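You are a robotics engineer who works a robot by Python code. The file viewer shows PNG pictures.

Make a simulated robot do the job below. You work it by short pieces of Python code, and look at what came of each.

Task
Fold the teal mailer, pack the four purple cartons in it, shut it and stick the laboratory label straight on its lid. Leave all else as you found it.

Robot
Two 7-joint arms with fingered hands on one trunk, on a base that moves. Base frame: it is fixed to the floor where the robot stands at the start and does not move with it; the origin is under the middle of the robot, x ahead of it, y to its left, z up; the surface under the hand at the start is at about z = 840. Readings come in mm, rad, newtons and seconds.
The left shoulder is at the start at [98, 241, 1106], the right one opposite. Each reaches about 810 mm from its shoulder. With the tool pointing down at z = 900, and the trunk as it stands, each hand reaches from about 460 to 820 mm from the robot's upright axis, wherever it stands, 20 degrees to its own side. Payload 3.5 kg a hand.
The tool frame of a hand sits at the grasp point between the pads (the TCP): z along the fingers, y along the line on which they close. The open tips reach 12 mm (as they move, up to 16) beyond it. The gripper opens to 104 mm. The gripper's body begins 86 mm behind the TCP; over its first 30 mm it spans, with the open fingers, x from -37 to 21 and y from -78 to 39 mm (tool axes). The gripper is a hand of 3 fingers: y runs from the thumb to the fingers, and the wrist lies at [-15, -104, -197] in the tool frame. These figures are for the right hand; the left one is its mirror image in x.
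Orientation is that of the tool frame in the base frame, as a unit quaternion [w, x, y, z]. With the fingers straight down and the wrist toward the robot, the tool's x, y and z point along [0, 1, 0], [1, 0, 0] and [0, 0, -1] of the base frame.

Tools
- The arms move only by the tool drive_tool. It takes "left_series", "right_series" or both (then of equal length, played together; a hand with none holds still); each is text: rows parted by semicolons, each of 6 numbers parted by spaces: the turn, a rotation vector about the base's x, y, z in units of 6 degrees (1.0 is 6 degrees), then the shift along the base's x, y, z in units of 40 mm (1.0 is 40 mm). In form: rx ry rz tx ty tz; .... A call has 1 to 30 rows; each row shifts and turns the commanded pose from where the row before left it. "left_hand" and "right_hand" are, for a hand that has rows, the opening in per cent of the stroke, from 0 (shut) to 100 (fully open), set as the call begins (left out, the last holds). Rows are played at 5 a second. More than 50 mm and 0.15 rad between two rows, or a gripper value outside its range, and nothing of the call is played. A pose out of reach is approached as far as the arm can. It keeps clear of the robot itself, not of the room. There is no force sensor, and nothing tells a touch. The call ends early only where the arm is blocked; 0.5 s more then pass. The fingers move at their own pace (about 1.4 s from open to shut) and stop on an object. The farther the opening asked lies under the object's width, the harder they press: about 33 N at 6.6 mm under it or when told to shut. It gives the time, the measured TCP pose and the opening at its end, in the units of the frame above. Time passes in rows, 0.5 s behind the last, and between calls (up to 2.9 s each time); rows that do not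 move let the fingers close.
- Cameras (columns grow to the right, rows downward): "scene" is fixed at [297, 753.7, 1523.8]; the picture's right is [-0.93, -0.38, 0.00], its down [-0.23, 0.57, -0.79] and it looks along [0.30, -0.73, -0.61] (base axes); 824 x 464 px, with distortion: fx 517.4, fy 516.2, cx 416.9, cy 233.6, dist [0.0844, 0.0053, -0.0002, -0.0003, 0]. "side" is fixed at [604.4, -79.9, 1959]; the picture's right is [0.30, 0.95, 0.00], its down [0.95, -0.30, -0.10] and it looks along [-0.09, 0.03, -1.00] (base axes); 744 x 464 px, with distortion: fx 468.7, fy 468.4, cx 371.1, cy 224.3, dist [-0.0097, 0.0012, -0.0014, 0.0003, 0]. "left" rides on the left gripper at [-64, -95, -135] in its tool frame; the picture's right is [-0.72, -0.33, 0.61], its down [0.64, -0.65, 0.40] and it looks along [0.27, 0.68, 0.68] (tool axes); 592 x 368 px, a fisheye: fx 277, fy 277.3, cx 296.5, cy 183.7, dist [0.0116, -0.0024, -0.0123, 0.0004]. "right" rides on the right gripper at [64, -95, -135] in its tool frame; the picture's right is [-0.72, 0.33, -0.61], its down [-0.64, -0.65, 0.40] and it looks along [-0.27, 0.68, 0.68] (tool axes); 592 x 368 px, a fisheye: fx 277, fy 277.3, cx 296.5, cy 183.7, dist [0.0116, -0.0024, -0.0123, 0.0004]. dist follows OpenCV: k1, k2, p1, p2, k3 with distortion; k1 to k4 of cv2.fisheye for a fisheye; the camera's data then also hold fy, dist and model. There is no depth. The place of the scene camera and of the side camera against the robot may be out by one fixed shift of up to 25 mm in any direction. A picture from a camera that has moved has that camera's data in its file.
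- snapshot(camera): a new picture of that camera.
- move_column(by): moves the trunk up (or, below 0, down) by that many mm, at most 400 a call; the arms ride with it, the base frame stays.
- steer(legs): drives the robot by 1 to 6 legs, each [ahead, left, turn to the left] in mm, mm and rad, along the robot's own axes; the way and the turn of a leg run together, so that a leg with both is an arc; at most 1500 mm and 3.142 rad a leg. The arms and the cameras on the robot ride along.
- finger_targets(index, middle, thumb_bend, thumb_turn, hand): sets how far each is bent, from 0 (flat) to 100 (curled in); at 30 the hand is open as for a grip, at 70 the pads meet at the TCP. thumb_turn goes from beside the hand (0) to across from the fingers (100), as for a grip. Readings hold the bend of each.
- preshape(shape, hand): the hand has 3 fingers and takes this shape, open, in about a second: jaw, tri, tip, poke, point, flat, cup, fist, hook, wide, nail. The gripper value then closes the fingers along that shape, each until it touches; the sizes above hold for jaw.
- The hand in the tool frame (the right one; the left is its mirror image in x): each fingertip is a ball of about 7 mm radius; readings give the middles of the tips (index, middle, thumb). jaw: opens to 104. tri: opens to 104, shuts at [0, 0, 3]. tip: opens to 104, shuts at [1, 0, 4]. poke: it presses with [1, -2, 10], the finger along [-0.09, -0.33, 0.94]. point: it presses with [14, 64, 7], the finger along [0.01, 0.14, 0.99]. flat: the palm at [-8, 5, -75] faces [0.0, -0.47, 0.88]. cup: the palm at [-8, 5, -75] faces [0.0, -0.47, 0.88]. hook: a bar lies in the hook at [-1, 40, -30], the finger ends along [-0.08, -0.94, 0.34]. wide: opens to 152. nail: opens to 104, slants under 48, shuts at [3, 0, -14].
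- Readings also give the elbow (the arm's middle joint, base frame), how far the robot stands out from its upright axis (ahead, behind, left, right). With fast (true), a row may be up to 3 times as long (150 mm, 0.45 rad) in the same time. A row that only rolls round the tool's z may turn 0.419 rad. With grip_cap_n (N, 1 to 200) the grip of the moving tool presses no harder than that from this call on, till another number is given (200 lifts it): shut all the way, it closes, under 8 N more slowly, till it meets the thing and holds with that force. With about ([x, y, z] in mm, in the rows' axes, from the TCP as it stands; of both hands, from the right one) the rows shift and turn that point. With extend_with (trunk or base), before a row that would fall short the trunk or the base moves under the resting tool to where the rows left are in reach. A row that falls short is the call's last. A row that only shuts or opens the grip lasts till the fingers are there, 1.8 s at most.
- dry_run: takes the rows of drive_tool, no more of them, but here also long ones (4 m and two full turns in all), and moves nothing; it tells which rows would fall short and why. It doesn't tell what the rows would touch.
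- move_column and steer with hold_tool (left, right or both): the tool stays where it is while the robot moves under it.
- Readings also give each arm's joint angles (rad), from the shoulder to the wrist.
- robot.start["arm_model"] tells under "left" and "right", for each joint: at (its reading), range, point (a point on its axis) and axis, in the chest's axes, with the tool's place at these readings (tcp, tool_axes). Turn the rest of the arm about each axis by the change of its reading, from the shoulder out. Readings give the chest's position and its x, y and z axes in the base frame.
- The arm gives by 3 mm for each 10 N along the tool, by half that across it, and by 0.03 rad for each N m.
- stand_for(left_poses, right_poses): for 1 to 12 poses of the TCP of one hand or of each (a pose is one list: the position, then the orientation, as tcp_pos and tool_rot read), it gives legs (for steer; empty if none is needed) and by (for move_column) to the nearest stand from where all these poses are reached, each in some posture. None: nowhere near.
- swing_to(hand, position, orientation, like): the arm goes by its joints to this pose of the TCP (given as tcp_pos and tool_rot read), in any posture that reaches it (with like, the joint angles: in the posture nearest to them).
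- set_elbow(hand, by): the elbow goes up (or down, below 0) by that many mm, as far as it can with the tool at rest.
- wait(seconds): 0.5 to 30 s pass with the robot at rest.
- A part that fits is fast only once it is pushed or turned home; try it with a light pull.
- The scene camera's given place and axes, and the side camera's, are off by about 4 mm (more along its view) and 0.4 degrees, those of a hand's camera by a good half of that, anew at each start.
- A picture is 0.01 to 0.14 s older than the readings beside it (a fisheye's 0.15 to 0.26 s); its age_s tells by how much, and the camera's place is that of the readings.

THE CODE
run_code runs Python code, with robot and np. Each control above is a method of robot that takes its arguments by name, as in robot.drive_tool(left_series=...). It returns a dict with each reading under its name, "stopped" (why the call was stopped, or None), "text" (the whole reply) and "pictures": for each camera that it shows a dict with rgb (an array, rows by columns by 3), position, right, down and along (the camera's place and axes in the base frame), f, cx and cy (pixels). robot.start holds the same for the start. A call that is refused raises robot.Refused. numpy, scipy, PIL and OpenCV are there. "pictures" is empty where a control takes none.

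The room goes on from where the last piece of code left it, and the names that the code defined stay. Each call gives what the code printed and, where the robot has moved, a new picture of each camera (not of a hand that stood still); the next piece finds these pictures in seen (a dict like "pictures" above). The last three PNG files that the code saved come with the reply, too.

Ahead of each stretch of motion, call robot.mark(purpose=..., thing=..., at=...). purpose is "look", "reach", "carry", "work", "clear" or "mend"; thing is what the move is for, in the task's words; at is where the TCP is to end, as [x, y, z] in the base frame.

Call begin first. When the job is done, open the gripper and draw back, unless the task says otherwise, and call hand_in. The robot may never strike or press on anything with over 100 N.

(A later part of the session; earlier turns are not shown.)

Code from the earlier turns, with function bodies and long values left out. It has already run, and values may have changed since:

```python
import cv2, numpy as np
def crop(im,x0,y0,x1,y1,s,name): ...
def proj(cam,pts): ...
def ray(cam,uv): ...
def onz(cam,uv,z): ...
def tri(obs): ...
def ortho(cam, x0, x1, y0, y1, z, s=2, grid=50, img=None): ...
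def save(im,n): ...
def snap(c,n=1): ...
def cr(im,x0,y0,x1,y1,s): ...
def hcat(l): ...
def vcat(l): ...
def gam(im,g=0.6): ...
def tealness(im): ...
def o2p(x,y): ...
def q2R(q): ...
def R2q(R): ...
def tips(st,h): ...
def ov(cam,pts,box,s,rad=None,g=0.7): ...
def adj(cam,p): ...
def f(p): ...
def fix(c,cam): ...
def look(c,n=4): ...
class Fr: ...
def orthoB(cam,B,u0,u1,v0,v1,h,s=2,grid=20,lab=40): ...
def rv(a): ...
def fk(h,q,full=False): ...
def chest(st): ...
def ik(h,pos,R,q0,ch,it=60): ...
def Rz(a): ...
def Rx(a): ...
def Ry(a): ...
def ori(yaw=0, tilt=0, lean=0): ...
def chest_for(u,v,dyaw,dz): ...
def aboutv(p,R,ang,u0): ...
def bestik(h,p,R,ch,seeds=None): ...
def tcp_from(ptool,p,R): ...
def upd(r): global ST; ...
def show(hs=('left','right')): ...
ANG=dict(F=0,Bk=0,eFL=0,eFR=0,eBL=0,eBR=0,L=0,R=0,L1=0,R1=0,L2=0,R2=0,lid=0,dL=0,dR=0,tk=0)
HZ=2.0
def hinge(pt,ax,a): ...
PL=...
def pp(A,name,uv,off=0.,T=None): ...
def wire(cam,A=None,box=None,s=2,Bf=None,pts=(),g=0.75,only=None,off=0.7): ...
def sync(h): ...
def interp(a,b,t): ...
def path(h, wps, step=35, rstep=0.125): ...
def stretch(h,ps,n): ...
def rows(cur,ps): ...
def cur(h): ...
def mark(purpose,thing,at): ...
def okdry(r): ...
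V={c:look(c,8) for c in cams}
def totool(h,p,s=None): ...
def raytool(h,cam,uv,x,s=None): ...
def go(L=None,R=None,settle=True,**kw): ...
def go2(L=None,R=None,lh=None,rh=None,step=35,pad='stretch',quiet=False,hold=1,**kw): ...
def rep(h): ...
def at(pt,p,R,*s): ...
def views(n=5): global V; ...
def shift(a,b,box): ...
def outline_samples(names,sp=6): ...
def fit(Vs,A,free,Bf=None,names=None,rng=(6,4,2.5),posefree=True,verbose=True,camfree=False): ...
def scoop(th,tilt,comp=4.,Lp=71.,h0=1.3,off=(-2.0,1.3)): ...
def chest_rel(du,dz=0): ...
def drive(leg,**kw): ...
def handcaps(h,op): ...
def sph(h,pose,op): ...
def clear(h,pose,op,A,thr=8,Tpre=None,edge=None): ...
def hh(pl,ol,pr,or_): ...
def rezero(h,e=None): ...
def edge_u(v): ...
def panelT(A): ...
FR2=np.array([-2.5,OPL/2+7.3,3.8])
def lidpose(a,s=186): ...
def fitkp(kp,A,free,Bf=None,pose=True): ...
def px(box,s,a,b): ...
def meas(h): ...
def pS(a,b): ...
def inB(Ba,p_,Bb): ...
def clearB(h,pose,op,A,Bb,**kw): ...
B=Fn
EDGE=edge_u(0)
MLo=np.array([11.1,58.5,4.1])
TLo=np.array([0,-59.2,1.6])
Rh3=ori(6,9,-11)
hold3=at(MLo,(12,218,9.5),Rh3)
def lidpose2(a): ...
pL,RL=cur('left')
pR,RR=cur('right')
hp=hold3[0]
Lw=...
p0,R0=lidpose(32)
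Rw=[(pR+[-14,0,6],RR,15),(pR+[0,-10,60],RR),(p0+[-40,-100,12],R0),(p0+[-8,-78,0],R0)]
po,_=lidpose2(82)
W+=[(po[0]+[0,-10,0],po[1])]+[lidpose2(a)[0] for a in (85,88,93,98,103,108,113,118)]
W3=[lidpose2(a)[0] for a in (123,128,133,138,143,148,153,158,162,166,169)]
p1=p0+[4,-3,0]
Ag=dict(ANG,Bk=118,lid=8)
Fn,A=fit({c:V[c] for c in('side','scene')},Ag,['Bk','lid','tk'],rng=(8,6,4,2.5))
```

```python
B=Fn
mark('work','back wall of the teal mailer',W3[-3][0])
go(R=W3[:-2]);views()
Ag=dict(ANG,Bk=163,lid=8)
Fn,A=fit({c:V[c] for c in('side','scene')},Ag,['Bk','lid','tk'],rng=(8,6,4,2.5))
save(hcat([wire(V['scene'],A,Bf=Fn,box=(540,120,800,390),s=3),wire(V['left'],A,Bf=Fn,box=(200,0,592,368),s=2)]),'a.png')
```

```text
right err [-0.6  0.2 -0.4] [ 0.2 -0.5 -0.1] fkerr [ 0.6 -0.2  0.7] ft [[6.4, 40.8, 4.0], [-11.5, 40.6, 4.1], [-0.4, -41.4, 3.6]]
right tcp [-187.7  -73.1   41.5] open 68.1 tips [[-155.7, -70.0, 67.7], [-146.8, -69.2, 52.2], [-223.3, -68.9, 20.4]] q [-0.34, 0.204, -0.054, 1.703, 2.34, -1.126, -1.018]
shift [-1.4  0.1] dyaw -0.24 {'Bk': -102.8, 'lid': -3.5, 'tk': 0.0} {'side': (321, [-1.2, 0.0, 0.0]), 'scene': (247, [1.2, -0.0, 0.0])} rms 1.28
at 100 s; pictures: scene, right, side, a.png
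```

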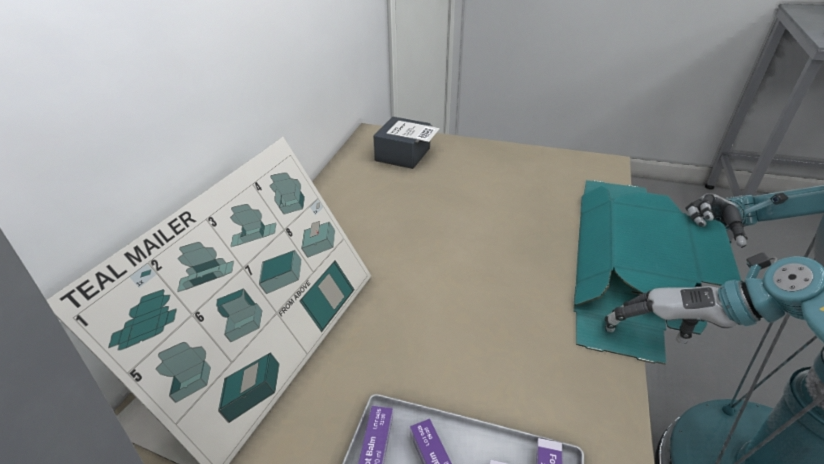

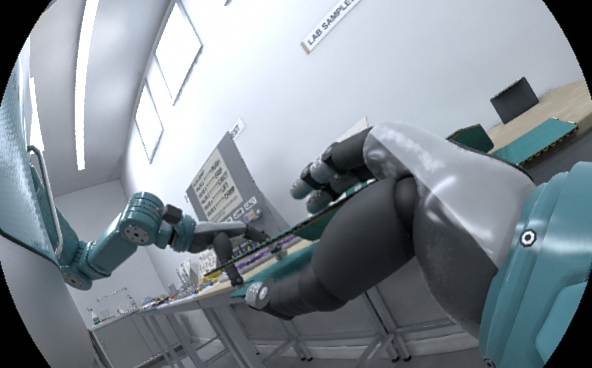

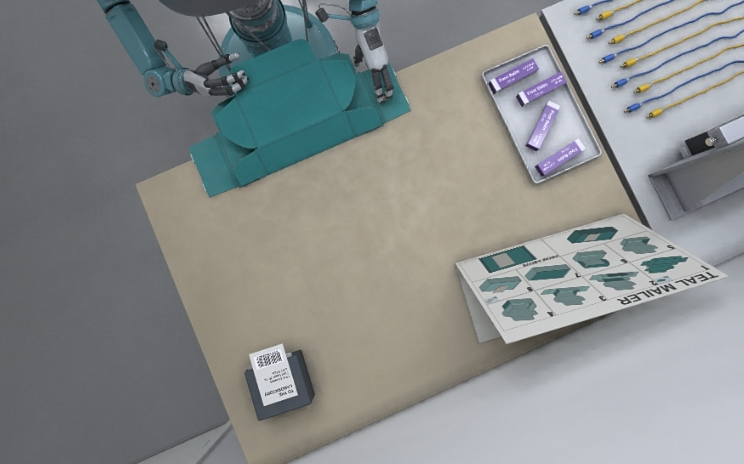

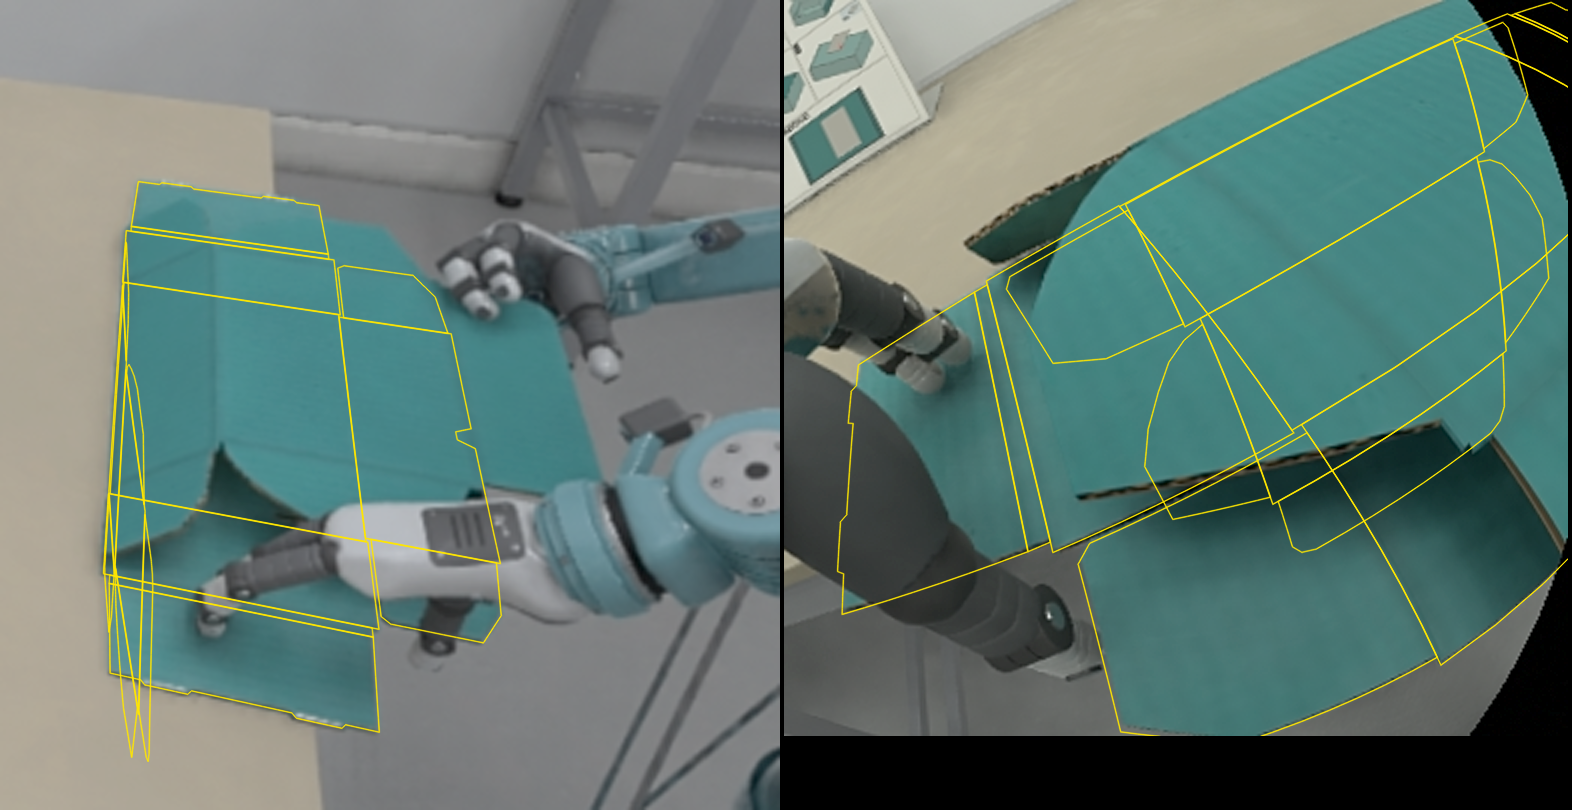

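```python
kp=[('scene','Bk',(143.5,110),px((540,120),3,221,445)),('scene','tk',(351,90),px((540,120),3,603,480)),('scene','dR',(257,-167.5),px((540,120),3,388,230)),('left','dL',(257,167.5),px((200,0),2,1077-784,497)),('left','dL',(279,105.5),px((200,0),2,1441-784,424))]
Fn,A=fitkp(kp,dict(ANG,Bk=130,lid=55),['Bk','lid'],pose=False)
save(hcat([wire(V['scene'],A,box=(540,150,800,390),s=3),wire(V['left'],A,box=(200,0,592,368),s=2)]),'a.png')
save(gam(cr(V['right']['rgb'],400,90,592,210,7)),'b.png')
```

```text
shift [0. 0.] dyaw -0.06 {'Bk': 137.5, 'lid': 44.5} [-1.9, -0.1, 0.0, 6.5, -2.5, -0.1, -0.1, 0.7, 0.7, -0.7]
at 100 s; pictures: a.png, b.png
```

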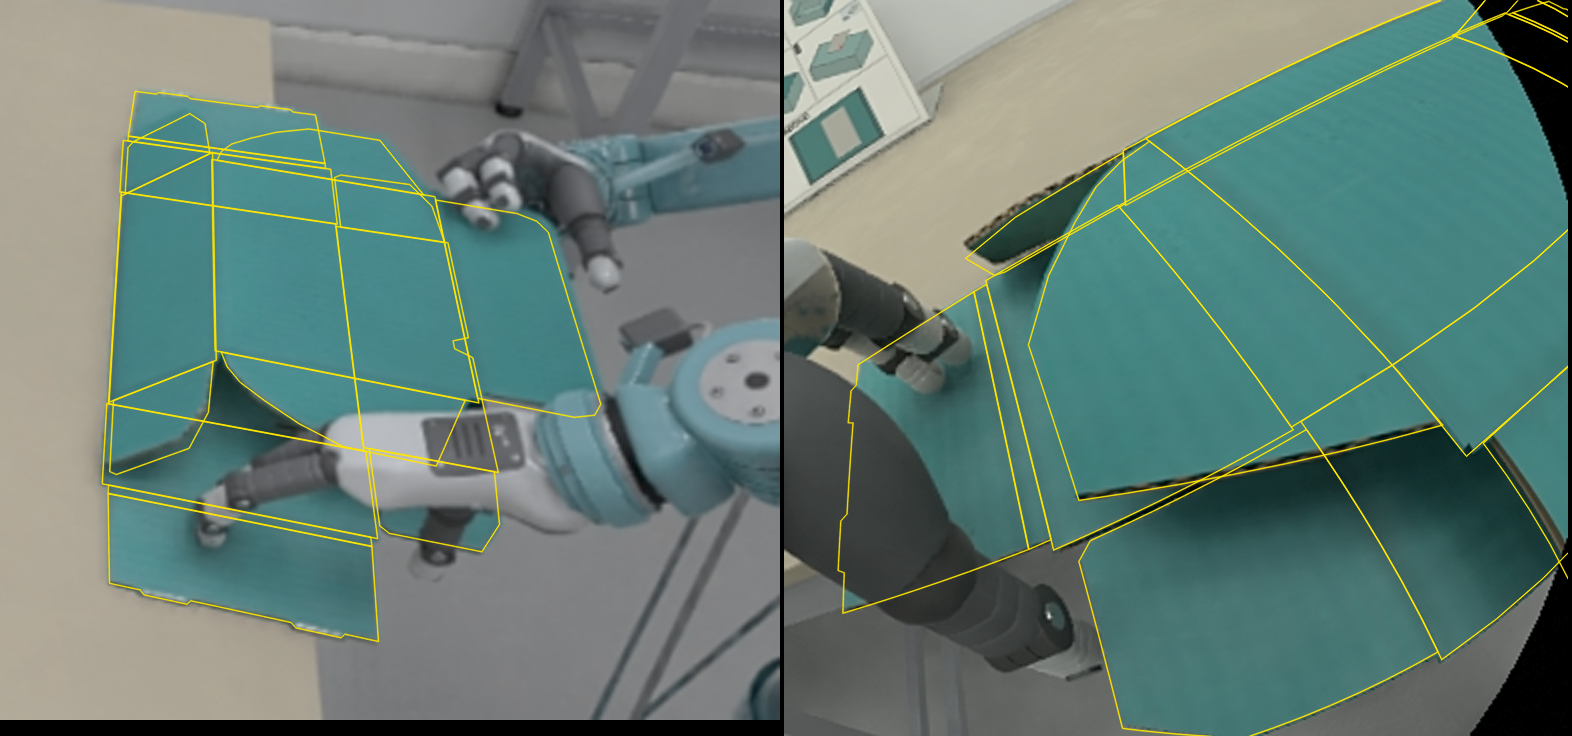

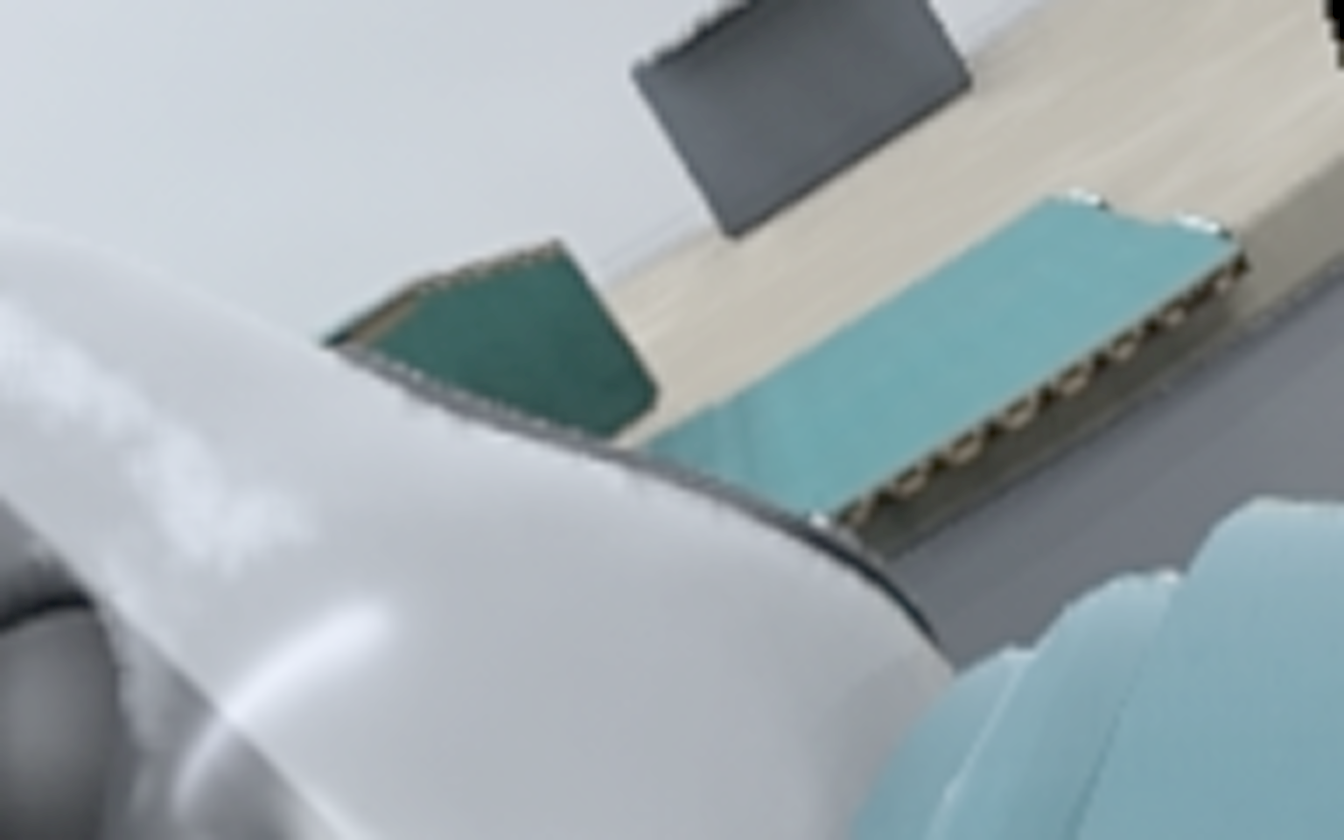

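```python
upd(robot.wait(seconds=8))
W2=[lidpose2(a)[0] for a in (156,149,141,133,125,117,109,101,93,88)]
pe,Re=W2[-1]
mark('clear','back wall of the teal mailer',pe)
go(R=W2);views()
save(hcat([wire(V['scene'],dict(ANG,Bk=75,lid=20),box=(500,80,760,390),s=3),wire(V['left'],dict(ANG,Bk=75,lid=20),box=(200,0,592,368),s=2)]),'a.png')
```

```text
right err [0.7 0.4 0.1] [ 0.1 -0.6  0.3] fkerr [-0.8 -0.4 -1. ] ft [[6.4, 40.8, 4.0], [-11.5, 40.6, 4.1], [-0.4, -41.4, 3.6]]
right tcp [ 31.  -77.8 244.5] open 68.2 tips [[71.0, -69.6, 251.6], [71.0, -68.7, 233.7], [-10.6, -78.7, 243.8]] q [0.581, 0.771, -0.56, 1.854, 2.105, -0.456, 0.442]
at 116 s; pictures: scene, right, side, a.png
```

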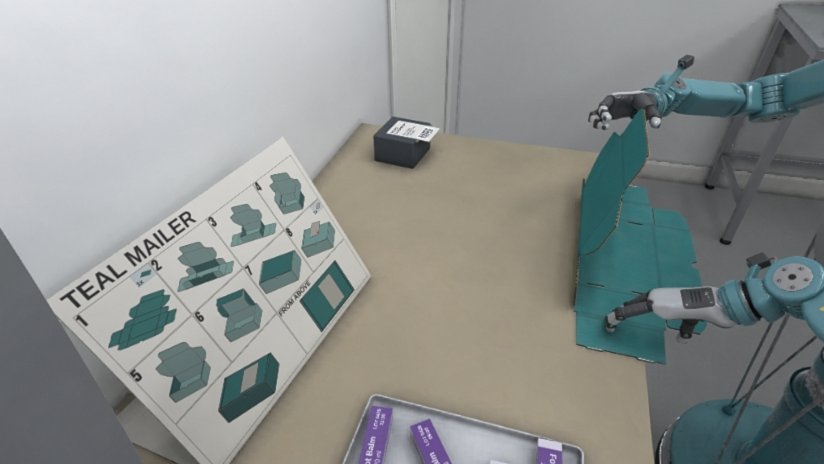

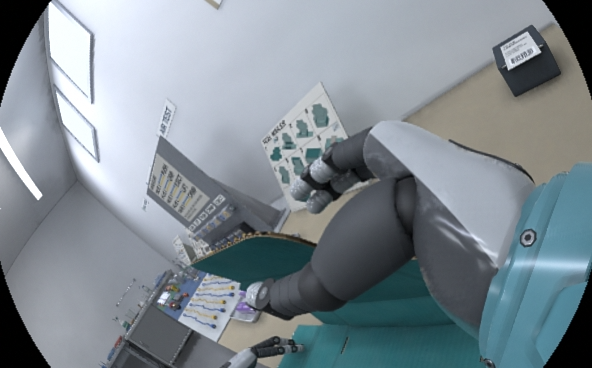

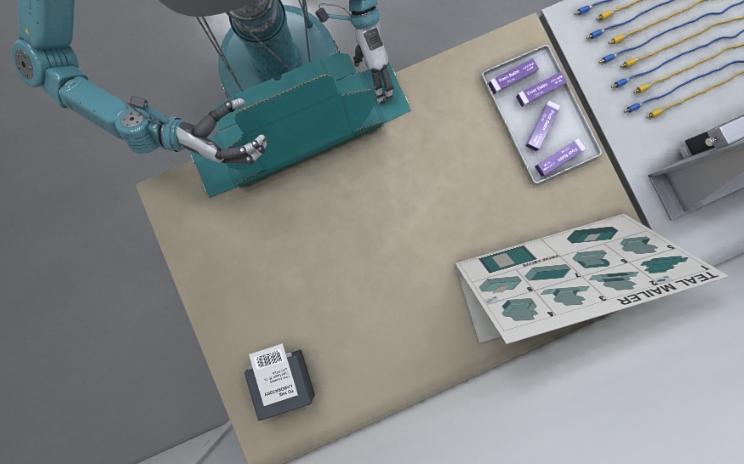

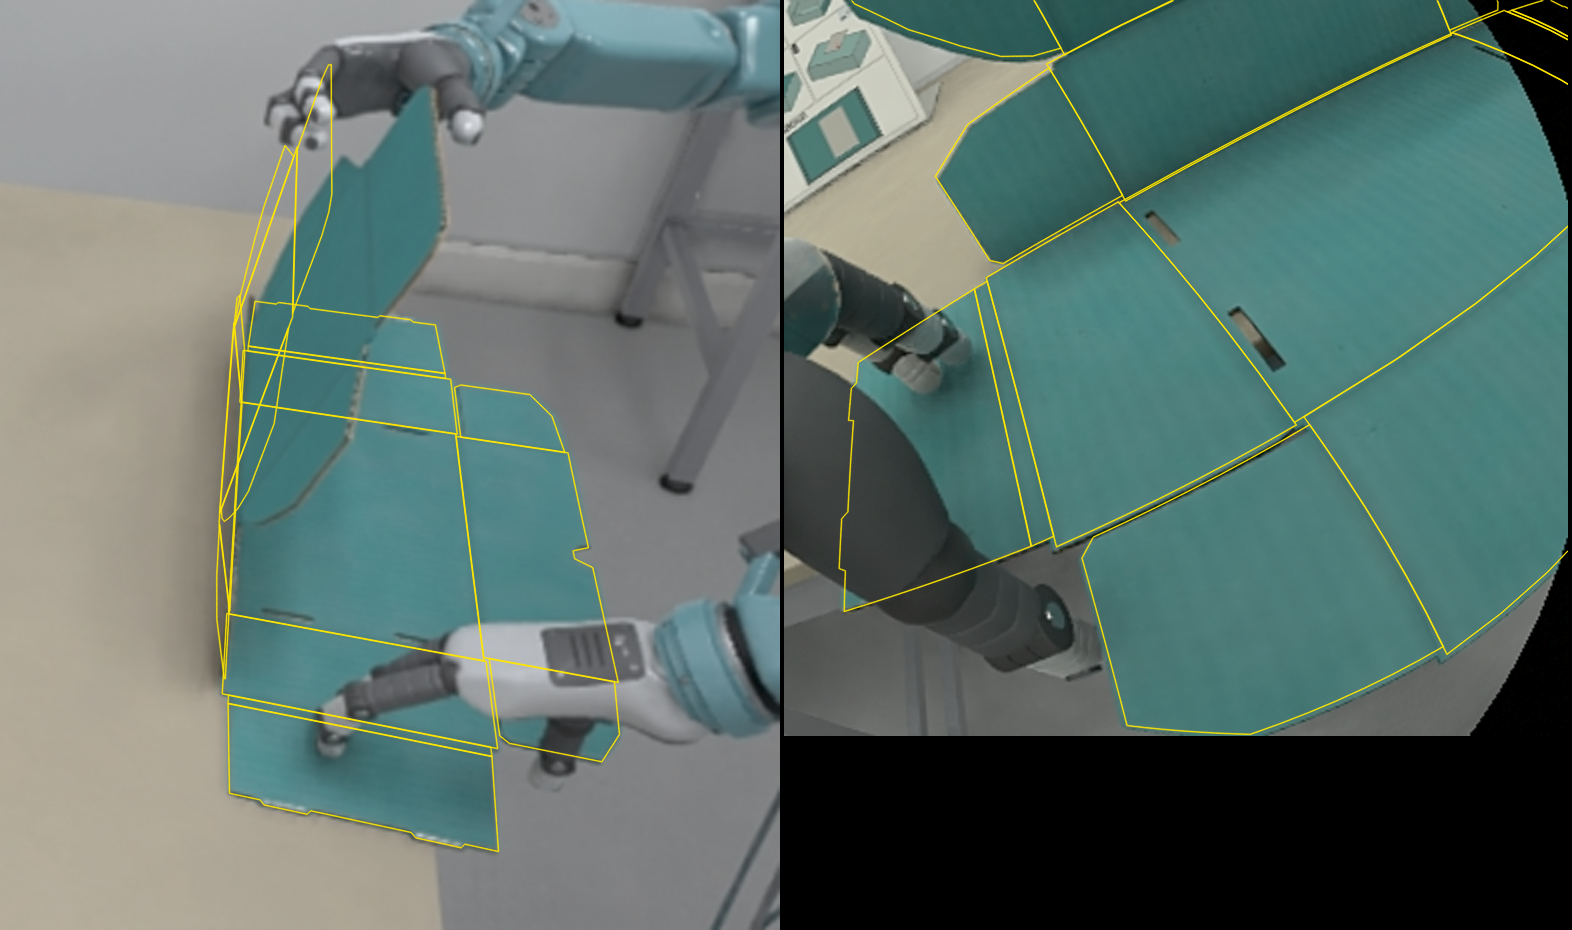

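```python
Fn,A=fit({c:V[c] for c in('side','scene','left')},dict(ANG,Bk=81,lid=28),['Bk','lid','tk'],rng=(8,6,4,2.5))
kp=[('scene','tk',(351,-85),px((500,80),3,433,88)),('scene','dL',(257,167.5),px((500,80),3,350,437)),('scene','dR',(257,-167.5),px((500,80),3,342,157)),('scene','eBL',(141.5,114.5),px((500,80),3,239,522)),('scene','eBL',(126,182.5),px((500,80),3,230,620))]
Fk,Ak=fitkp(kp,dict(ANG,Bk=81,lid=28),['Bk','lid'],pose=False)
print(clear('right',meas('right'),68,Ak,thr=20))
save(hcat([wire(V['scene'],Ak,box=(540,80,720,330),s=4),wire(V['side'],Ak,box=(180,30,420,220),s=4)]),'a.png')
```

```text
shift [ 0.2 -0.1] dyaw -0.0 {'Bk': 82.0, 'lid': 26.1, 'tk': 1.5} {'side': (173, [0.1, 0.1, -0.0]), 'scene': (234, [-0.8, -0.1, 0.1]), 'left': (29, [1.0, -0.1, -1.8])} rms 0.77
shift [ 0. -0.] dyaw -0.01 {'Bk': 84.4, 'lid': 24.5} [0.3, -0.3, -0.5, 1.2, -0.0, -0.2, -0.3, 1.1, 0.6, 0.2]
{'tk': ('t', 16.5, 'in')}
at 116 s; pictures: a.png
```

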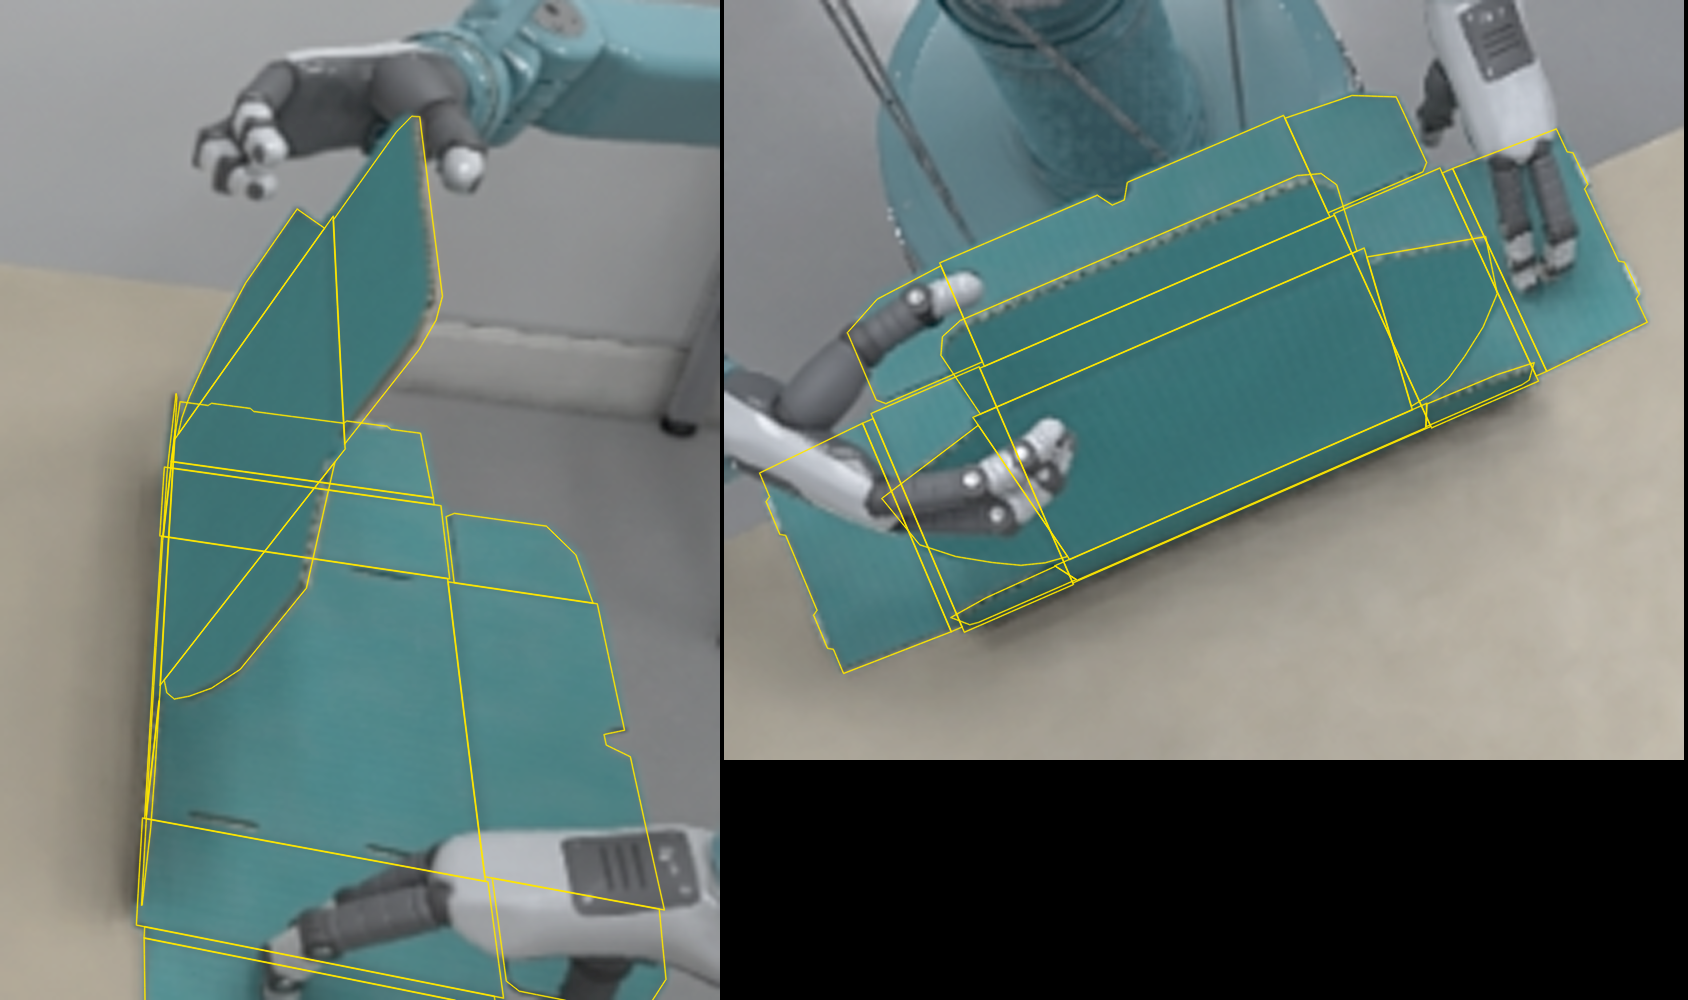

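```python
ANG.update(Bk=83.5,lid=25)
def pdist(h,pose,op,A,name):
    P_,r_,nm=sph(h,pose,op);T=panelT(A);q=(np.linalg.inv(T[name])@np.c_[P_,np.ones(len(P_))].T).T;c=np.array(PL[name],np.float32)
    d2=np.array([max(0,-cv2.pointPolygonTest(c,(float(a),float(b)),True)) for a,b in q[:,:2]])
    z=-(q[:,2]-HZ+.7)  # >0 on the outer side
    need=np.where(d2<r_+1,np.sqrt(np.maximum((r_+1)**2-d2**2,0))-z,-1e3)
    k=need.argmax();return need[k],nm[k],q[k,:2]
def push(h,A,name,uv,R_,op,pt=None):
    pt=np.array([0,0,4.]) if pt is None else pt
    p_=pp(A,name,uv,-9);pose=at(pt,p_,R_);n=panelT(A)[name][:3,2]
    nd,nm,q=pdist(h,pose,op,A,name)
    return (pose[0]-n*nd,R_),(nm,q.round(0))
Rh4=ori(-88,1,9);hold4=at(TLo,(24,80,11),Rh4)
print(clear('left',hold4,103,dict(ANG,F=137),thr=12))
def fw(a):
    A_=dict(ANG,F=a)
    R_=ori(np.interp(a,[0,90,137],[35,25,20]),np.interp(a,[0,30,90,137],[72,68,48,35]))
    s=np.interp(a,[0,40,90,137],[62,54,56,58])
    return push('right',A_,'F',(-72.5-s,-55),R_,3)+(A_,)
for a in (0,10,20,35,50,70,90,110,125,137):
    po,c_,A_=fw(a);print(a,po[0].round(),c_,{k:v for k,v in clear('right',po,3,A_).items() if k!='F'},hh(hold4,103,po,3))
```

```text
{'base': ('t', -0.8, 'in'), 'lid': ('wr', -15.9, 'in'), 'tk': ('wr', -14.7, 'in'), 'dL': ('wr', -16.4, 'in'), 'table': ('t', 1.5)}
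0 [-138.  -57.  -67.] ('m', array([-146.,  -79.])) {} ('i', 'm', 146.5)
10 [-145.  -57.  -47.] ('m', array([-153.,  -78.])) {} ('i', 'm', 148.9)
20 [-147.  -57.  -24.] ('m', array([-148.,  -71.])) {} ('i', 'm', 145.5)
35 [-145.  -57.    1.] ('m', array([-146.,  -67.])) {} ('i', 'm', 136.6)
50 [-138.  -57.   23.] ('m', array([-144.,  -64.])) {} ('i', 'm', 125.6)
70 [-119.  -56.   47.] ('m', array([-146.,  -63.])) {} ('i', 'm', 104.7)
90 [-96. -56.  61.] ('m', array([-146.,  -62.])) {} ('i', 'm', 81.2)
110 [-71. -56.  64.] ('m', array([-139.,  -63.])) {} ('i', 'm', 59.7)
125 [-53. -56.  60.] ('m', array([-141.,  -63.])) {} ('i', 'i', 45.3)
137 [-40. -56.  54.] ('m', array([-142.,  -63.])) {} ('i', 'i', 32.8)
at 116 s; pictures: none, as the robot has not moved
```

```python
ILo=np.array([-5.8,58.5,2.8])
def press(h,R_,op,tcp_uv,A,name='base'):
    # TCP height at which the hand just touches the flat panel top
    P_,r_,nm=sph(h,(np.array([*tcp_uv,0.]),R_),op);k=(P_[:,2]-r_).argmin()
    return (np.array([*tcp_uv,2.3-(P_[k,2]-r_[k])+.8]),R_),nm[k],sorted({n:round(float(min((P_[:,2]-r_)[np.array(nm)==n])-(P_[k,2]-r_[k])),1) for n in 'imt'}.items())
for yaw,lean,u_,v_,op in [(-88,17,24,20,103),(-80,15,24,20,103),(-72,13,24,15,80),(-72,15,26,10,80)]:
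    h4,c_,g=press('left',ori(yaw,0,lean),op,(u_,v_),ANG);print(yaw,lean,c_,g,clear('left',h4,op,dict(ANG,F=137),thr=14))
OPF=50;TF=np.array([0,-OPF/2-8,3.])
def fw(a):
    A_=dict(ANG,F=a)
    R_=ori(np.interp(a,[0,90,137],[35,30,25]),np.interp(a,[0,40,90,137],[84,80,68,58]))
    s=np.interp(a,[0,40,90,137],[57,55,57,58])
    return push('right',A_,'F',(-72.5-s,-50),R_,OPF,TF)+(A_,)
for a in (0,10,20,35,50,70,90,110,125,137):
    po,c_,A_=fw(a);print(a,(po[0]+po[1]@TF).round(),c_,{k:v for k,v in clear('right',po,OPF,A_).items() if k!='F'},hh(h4,op,po,OPF))
```

```text
-88 17 i [('i', 0.0), ('m', 4.7), ('t', 1.1)] {'base': ('i', 0.8, 'in'), 'F': ('i', 13.8, 'in'), 'lid': ('wr', 8.2, 'in'), 'tk': ('wr', 6.6, 'in'), 'dL': ('wr', 10.3, 'in'), 'table': ('i', 3.1)}
-80 15 i [('i', 0.0), ('m', 4.1), ('t', 0.9)] {'base': ('i', 0.8, 'in'), 'lid': ('wr', 13.8, 'in'), 'tk': ('wr', 10.9, 'in'), 'table': ('i', 3.1)}
-72 13 i [('i', 0.0), ('m', 3.5), ('t', 0.7)] {'base': ('i', 0.8, 'in'), 'F': ('t', 11.4, 'out'), 'table': ('i', 3.1)}
-72 15 i [('i', 0.0), ('m', 4.1), ('t', 0.9)] {'base': ('i', 0.8, 'in'), 'F': ('t', 11.3, 'out'), 'table': ('i', 3.1)}
0 [-130.  -50.  -99.] ('m', array([-150.,  -80.])) {} ('i', 'm', 145.3)
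10 [-144.  -50.  -77.] ('m', array([-146.,  -66.])) {} ('i', 'm', 148.1)
20 [-153.  -50.  -54.] ('m', array([-151.,  -62.])) {} ('cam', 'i', 141.3)
35 [-124.  -50.   25.] ('t', array([-128.,  -50.])) {} ('cam', 'i', 89.1)
50 [-116.  -50.   38.] ('t', array([-128.,  -50.])) {} ('cam', 'i', 82.6)
70 [-101.  -50.   51.] ('t', array([-129.,  -50.])) {} ('palm', 'm', 67.1)
90 [-82. -50.  59.] ('t', array([-130.,  -50.])) {} ('palm', 'm', 46.7)
110 [-62. -50.  59.] ('t', array([-130.,  -50.])) {} ('palm', 'i', 25.5)
125 [-47. -50.  55.] ('t', array([-130.,  -50.])) {} ('palm', 'i', 8.3)
137 [-37. -50.  49.] ('t', array([-130.,  -50.])) {} ('palm', 'i', -5.1)
at 116 s; pictures: none, as the robot has not moved
```

```python
def pdist(h,pose,op,A,name,parts=None):
    P_,r_,nm=sph(h,pose,op);T=panelT(A);q=(np.linalg.inv(T[name])@np.c_[P_,np.ones(len(P_))].T).T;c=np.array(PL[name],np.float32)
    d2=np.array([max(0,-cv2.pointPolygonTest(c,(float(a),float(b)),True)) for a,b in q[:,:2]])
    z=-(q[:,2]-HZ+.7)
    need=np.where(d2<r_+1,np.sqrt(np.maximum((r_+1)**2-d2**2,0))-z,-1e3)
    if parts: need=np.where([n in parts for n in nm],need,-1e3)
    k=need.argmax();return need[k],nm[k],q[k,:2]
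def push(h,A,name,uv,R_,op,pt,parts=None):
    p_=pp(A,name,uv,-9);pose=at(pt,p_,R_);n=panelT(A)[name][:3,2]
    nd,nm,q=pdist(h,pose,op,A,name,parts)
    return (pose[0]-n*nd,R_),(nm,q.round(0))
OPH=80
h4,c_,g=press('left',ori(-82,0,14),OPH,(26,36),ANG);print(g,clear('left',h4,OPH,dict(ANG,F=137),thr=14))
def fw(a):
    A_=dict(ANG,F=a)
    R_=ori(np.interp(a,[0,90,137],[30,20,10]),np.interp(a,[0,40,90,137],[84,82,72,62]))
    s=np.interp(a,[0,40,90,137],[57,55,57,58])
    return push('right',A_,'F',(-72.5-s,-52),R_,OPF,TF,['t'])+(A_,)
for a in (0,10,20,35,50,70,90,110,125,137):
    po,c_,A_=fw(a);print(a,(po[0]+po[1]@TF).round(),c_,clear('right',po,OPF,A_),hh(h4,OPH,po,OPF))
pL,RL=cur('left');pR,RR=cur('right')
Lw=[(pL+[0,5,14],RL,7),(pL+[0,5,55],RL),((-5,130,60),ori(-50,3,6)),(h4[0]+[0,0,22],h4[1],25),(h4[0]+[0,0,2],h4[1],10),(h4[0]+[0,0,-9],h4[1],4)]
p0,R0=fw(0)[0]
Rw=[(pR+[-8,-60,-3],RR),((-110,-190,190),interp((pR,RR),(p0,R0),.45)[1]),(p0+[-55,-40,45],R0),(p0+[-38,-22,-5],R0),(p0+[-2,0,-5],R0,15)]
for h,W_,ops in (('left',Lw[:-2],(80,103)),('right',Rw,(50,68))):
    for p_ in path(h,W_):
      for op in ops:
        c_=clear(h,(B.l(p_[0]),B.R.T@p_[1]),op,ANG,thr=4)
        if c_: print(h,B.l(p_[0]).round(),op,c_)
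WF=[fw(a)[0] for a in list(range(0,131,10))+[135,138]]
r=go(Lw,Rw+WF,dry=True)
```

```text
[('i', 0.0), ('m', 3.8), ('t', 0.8)] {'base': ('i', 0.8, 'in'), 'lid': ('wr', 11.1, 'in'), 'tk': ('wr', 10.0, 'in'), 'dL': ('wr', 11.1, 'in'), 'table': ('i', 3.1)}
0 [-130.  -52.   -9.] ('t', array([-141.,  -58.])) {'F': ('t', 0.0, 'out')} ('i', 'm', 120.2)
10 [-130.  -52.    2.] ('t', array([-129.,  -52.])) {'F': ('t', -0.0, 'out')} ('i', 'm', 118.5)
20 [-129.  -52.   12.] ('t', array([-129.,  -52.])) {'F': ('t', -0.0, 'out')} ('i', 'm', 115.7)
35 [-124.  -52.   25.] ('t', array([-128.,  -52.])) {'F': ('t', -0.0, 'out')} ('palm', 'i', 109.0)
50 [-116.  -52.   38.] ('t', array([-128.,  -52.])) {'F': ('t', -0.0, 'out')} ('palm', 'i', 99.0)
70 [-101.  -52.   51.] ('t', array([-129.,  -52.])) {'F': ('t', -0.0, 'out')} ('palm', 'i', 82.5)
90 [-82. -52.  59.] ('t', array([-130.,  -52.])) {'F': ('t', -0.0, 'out')} ('palm', 'i', 64.2)
110 [-62. -52.  59.] ('t', array([-130.,  -52.])) {'F': ('t', -0.0, 'out')} ('palm', 'i', 46.1)
125 [-47. -52.  55.] ('t', array([-130.,  -52.])) {'F': ('t', 0.0, 'out')} ('palm', 'i', 35.5)
137 [-37. -52.  49.] ('t', array([-130.,  -52.])) {'F': ('t', 0.0, 'out')} ('palm', 'i', 30.7)
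left [-45. 203.   2.] 80 {'L1': ('i', 1.4, 'in'), 'L2': ('m', -5.5, 'in'), 'table': ('m', -3.2)}
left [-45. 203.   2.] 103 {'L1': ('i', 3.8, 'in'), 'L2': ('m', -3.8, 'in'), 'table': ('m', -1.5)}
left [-45. 204.   7.] 80 {'L2': ('m', -0.9, 'in'), 'table': ('m', 1.4)}
left [-45. 204.   7.] 103 {'L2': ('m', 0.9, 'in'), 'table': ('m', 3.2)}
left [-45. 206.  12.] 80 {'L2': ('m', 3.8, 'in')}
dry 39 rows: right hand would fall short: row 27, 28, 29, 30 (row 27: the arm would meet the robot's body; short by 7.0 mm and 0.035 rad; another posture of the arm reaches the last pose; with extend_with the robot looks for a place from which the rows are in reach)
left fingertips at the last pose, as now bent (base frame): [[272.0, -170.0, 840.0], [289.0, -165.0, 843.0], [248.0, -53.0, 843.0]]
right fingertips at the last pose, as now bent (base frame): [[241.0, -189.0, 953.0], [246.0, -206.0, 953.0], [205.0, -207.0, 880.0]]
at 118 s; pictures: scene, side
```

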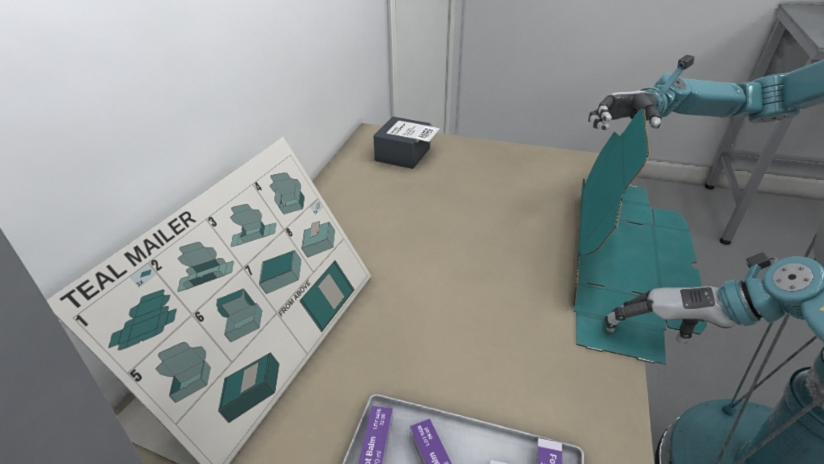

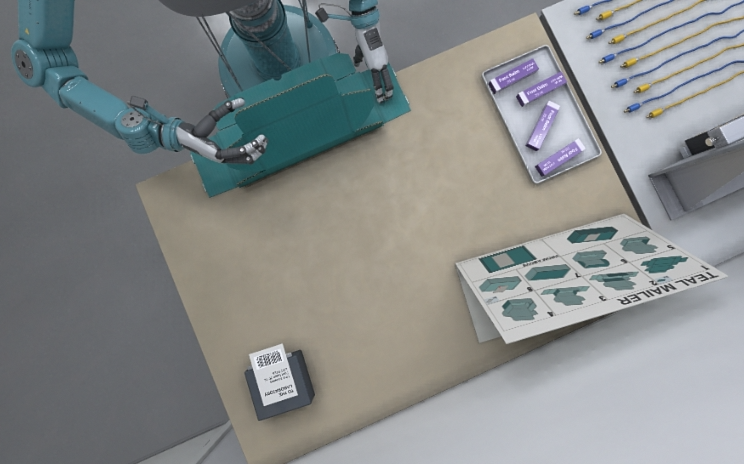

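```python
def fw(a):
    A_=dict(ANG,F=a)
    R_=ori(np.interp(a,[0,90,137],[38,34,30]),np.interp(a,[0,40,90,137],[84,82,72,62]))
    s=np.interp(a,[0,40,90,137],[57,55,57,58])
    return push('right',A_,'F',(-72.5-s,-56),R_,OPF,TF,['t'])+(A_,)
print([hh(h4,OPH,fw(a)[0],OPF) for a in (110,137)])
p0,R0=fw(0)[0]
Rw=[(pR+[-8,-60,-3],RR),((-110,-190,190),interp((pR,RR),(p0,R0),.45)[1]),(p0+[-55,-45,45],R0),(p0+[-38,-28,-6],R0),(p0+[-2,0,-6],R0,15)]
Lw[0]=(pL+[0,5,18],RL,18)
WF=[fw(a)[0] for a in list(range(0,131,10))+[135]]
r=go(Lw,Rw+WF,dry=True)
if okdry(r):
    mark('reach','front wall of the teal mailer',p0)
    go(Lw,Rw,lh=77,rh=48,hold=0)
    Va=views(3)
    mark('work','front wall of the teal mailer',WF[-1][0])
    go(R=WF);rep('left');views()
    Fn,A=fit({c:V[c] for c in('side','scene')},dict(ANG,F=130),['Bk','lid','F'],rng=(8,6,4,2.5))
    save(hcat([wire(V['scene'],A,Bf=Fn,box=(540,80,780,380),s=3),wire(V['side'],A,Bf=Fn,box=(180,10,420,220),s=4)]),'a.png')
```

```text
[('palm', 'i', 47.6), ('palm', 'i', 26.8)]
dry 38 rows: every row is in reach
left fingertips at the last pose, as now bent (base frame): [[273.0, -170.0, 840.0], [289.0, -165.0, 843.0], [248.0, -53.0, 844.0]]
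right fingertips at the last pose, as now bent (base frame): [[231.0, -183.0, 955.0], [241.0, -197.0, 955.0], [204.0, -212.0, 882.0]]
left err [-0.  -3.2  7.4] [-0.8 -0.1 -0. ] fkerr [ 1.5 -3.   8.9] ft [[-5.1, 46.5, 4.3], [11.0, 47.2, 3.5], [0.0, -49.1, 2.6]]
left tcp [26.  32.8 13.3] open 80.5 tips [[28.6, -13.9, 8.6], [43.9, -12.4, 13.3], [19.8, 81.5, 10.1]] q [1.166, 0.485, -1.379, 1.627, 1.119, -0.831, -0.408]
right err [ 0.8  1.  -0.4] [-0.1 -0.3  0. ] fkerr [ 1.4  0.4 -0.7] ft [[6.4, 32.6, 3.6], [-10.8, 31.8, 3.3], [-0.2, -32.0, 3.1]]
right tcp [-130.4  -54.7   17.7] open 48.0 tips [[-129.0, -45.3, 49.7], [-118.7, -59.1, 49.0], [-130.3, -55.1, -14.4]] q [-0.328, -0.035, -0.061, 1.552, 2.524, -1.159, -2.567]
right err [-1.5  2.6  2.3] [-0.1 -0.2  0.4] fkerr [-1.6  0.7  1.7] ft [[6.4, 32.6, 3.6], [-10.8, 31.8, 3.3], [-0.9, -31.1, 2.5]]
right tcp [-29.1 -47.1  82.9] open 47.3 tips [[-16.7, -32.2, 110.2], [-8.5, -47.4, 109.6], [-39.0, -54.1, 54.1]] q [-0.157, 0.253, -0.367, 2.04, 2.208, -0.106, -2.072]
left err [ 1.7 -4.6  9.8] [-0.9 -0.4 -0.2] fkerr [ 3.  -5.4  9.3] ft [[-5.4, 47.5, 3.5], [11.0, 47.2, 3.5], [0.9, -47.5, 2.7]]
left tcp [27.7 31.4 15.7] open 82.8 tips [[29.9, -16.3, 11.8], [45.6, -13.8, 15.8], [22.8, 78.6, 12.5]] q [1.168, 0.48, -1.379, 1.621, 1.121, -0.827, -0.415]
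shift [ 7.  -4.1] dyaw 4.82 {'Bk': 75.7, 'lid': 37.8, 'F': 125.0} {'side': (229, [0.8, 0.2, -0.0]), 'scene': (181, [-0.8, -0.2, 0.4])} rms 0.79
at 129 s; pictures: scene, right, left, side, a.png
```

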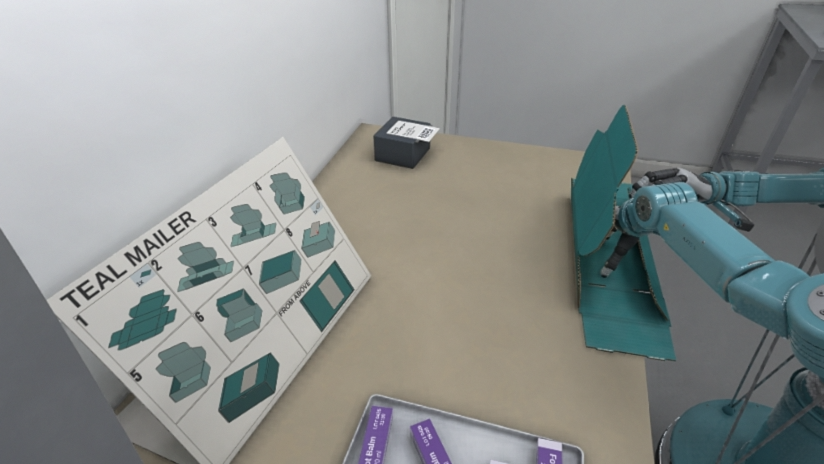

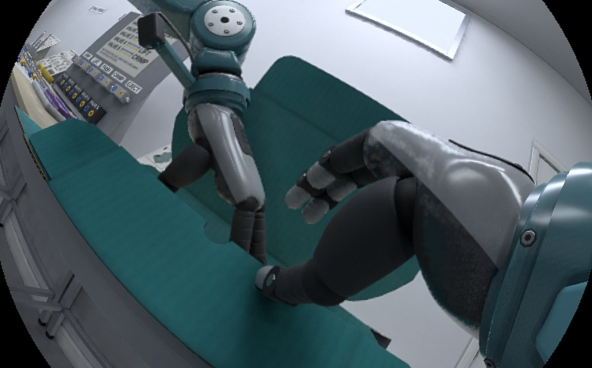

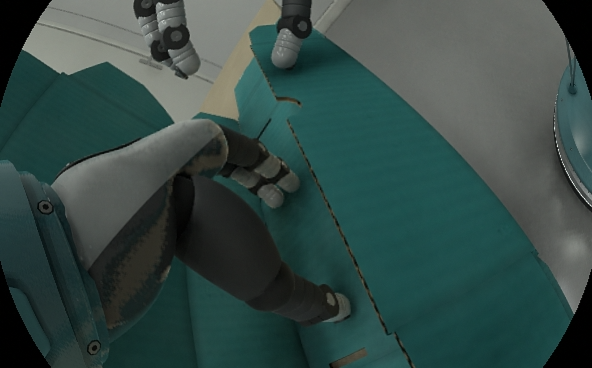

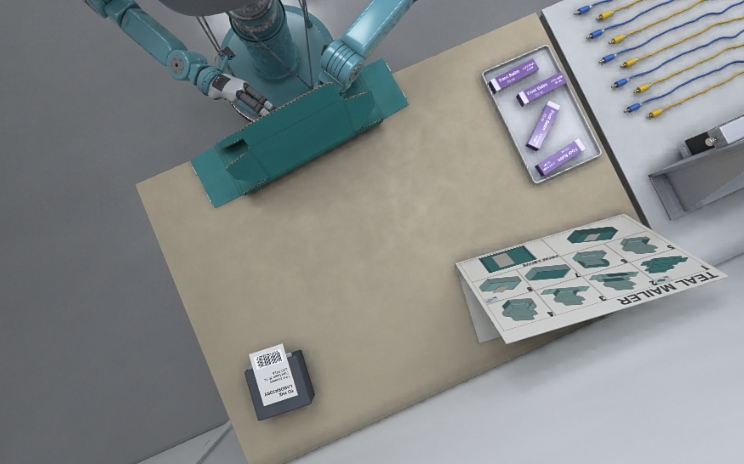

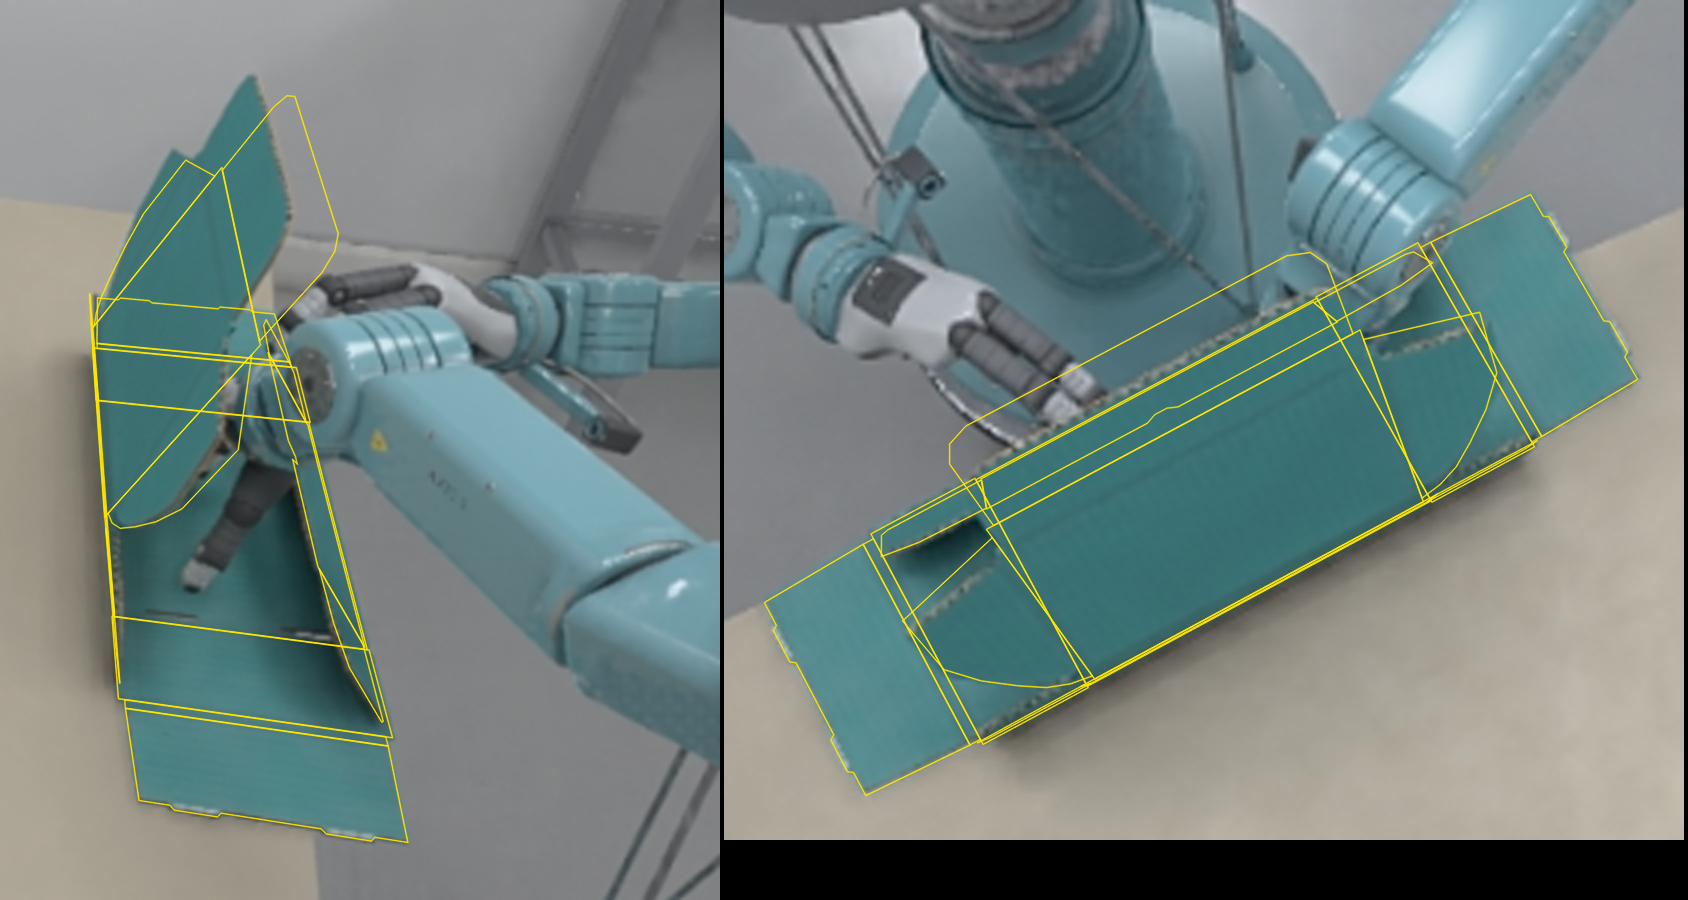

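```python
kp=[('scene','tk',(351,-85),px((540,80),3,251,76)),('scene','dR',(257,-167.5),px((540,80),3,174,150)),('scene','eBL',(141.5,114.5),px((540,80),3,116,530))]
Fk,Ak=fitkp(kp,dict(A,Bk=81,lid=25),['Bk','lid'],Bf=Fn,pose=False)
B=Fn;EDGE=edge_u(0);ANG.update(Bk=Ak['Bk'],lid=Ak['lid'],F=125)
print(clear('right',meas('right'),48,ANG),clear('left',meas('left'),80,dict(ANG,F=138),thr=15))
W=[fw(a)[0] for a in (130,135,139,141)]
print(hh(meas('left'),80,W[-1],48))
mark('work','front wall of the teal mailer',W[-1][0])
go(R=W);views()
Fn,A=fit({c:V[c] for c in('side','scene','right')},dict(ANG,F=136),['F'],rng=(8,6,4,2.5))
save(hcat([wire(V['scene'],A,Bf=Fn,box=(560,200,700,380),s=4),wire(V['right'],A,Bf=Fn,box=(0,50,420,368),s=2.2)]),'a.png')
```

```text
shift [ 7.  -4.1] dyaw 4.81 {'Bk': 81.0, 'lid': 23.0} [0.8, -0.7, -1.4, -0.5, 0.0, -0.6]
{'F': ('t', 1.4, 'out')} {'base': ('t', 1.6, 'in'), 'table': ('t', 3.9)}
('palm', 'i', 25.9)
right err [-3.7 -0.2  2.9] [-0.1 -0.3  0.5] fkerr [-3.1  0.   2.2] ft [[6.4, 32.6, 3.6], [-10.8, 31.8, 3.3], [0.8, -33.0, 1.6]]
right tcp [-26.3 -49.8  79.6] open 50.2 tips [[-13.7, -34.8, 106.7], [-5.5, -50.0, 106.2], [-38.6, -56.3, 49.7]] q [-0.066, 0.34, -0.372, 1.974, 2.238, -0.166, -1.983]
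shift [3.3 0.3] dyaw 1.1 {'F': 135.8} {'side': (182, [0.0, 0.1, 0.0]), 'scene': (183, [-0.0, -0.1, 0.0]), 'right': (9, [0.1, 0.0, 0.2])} rms 1.02
at 130 s; pictures: scene, right, left, side, a.png
```

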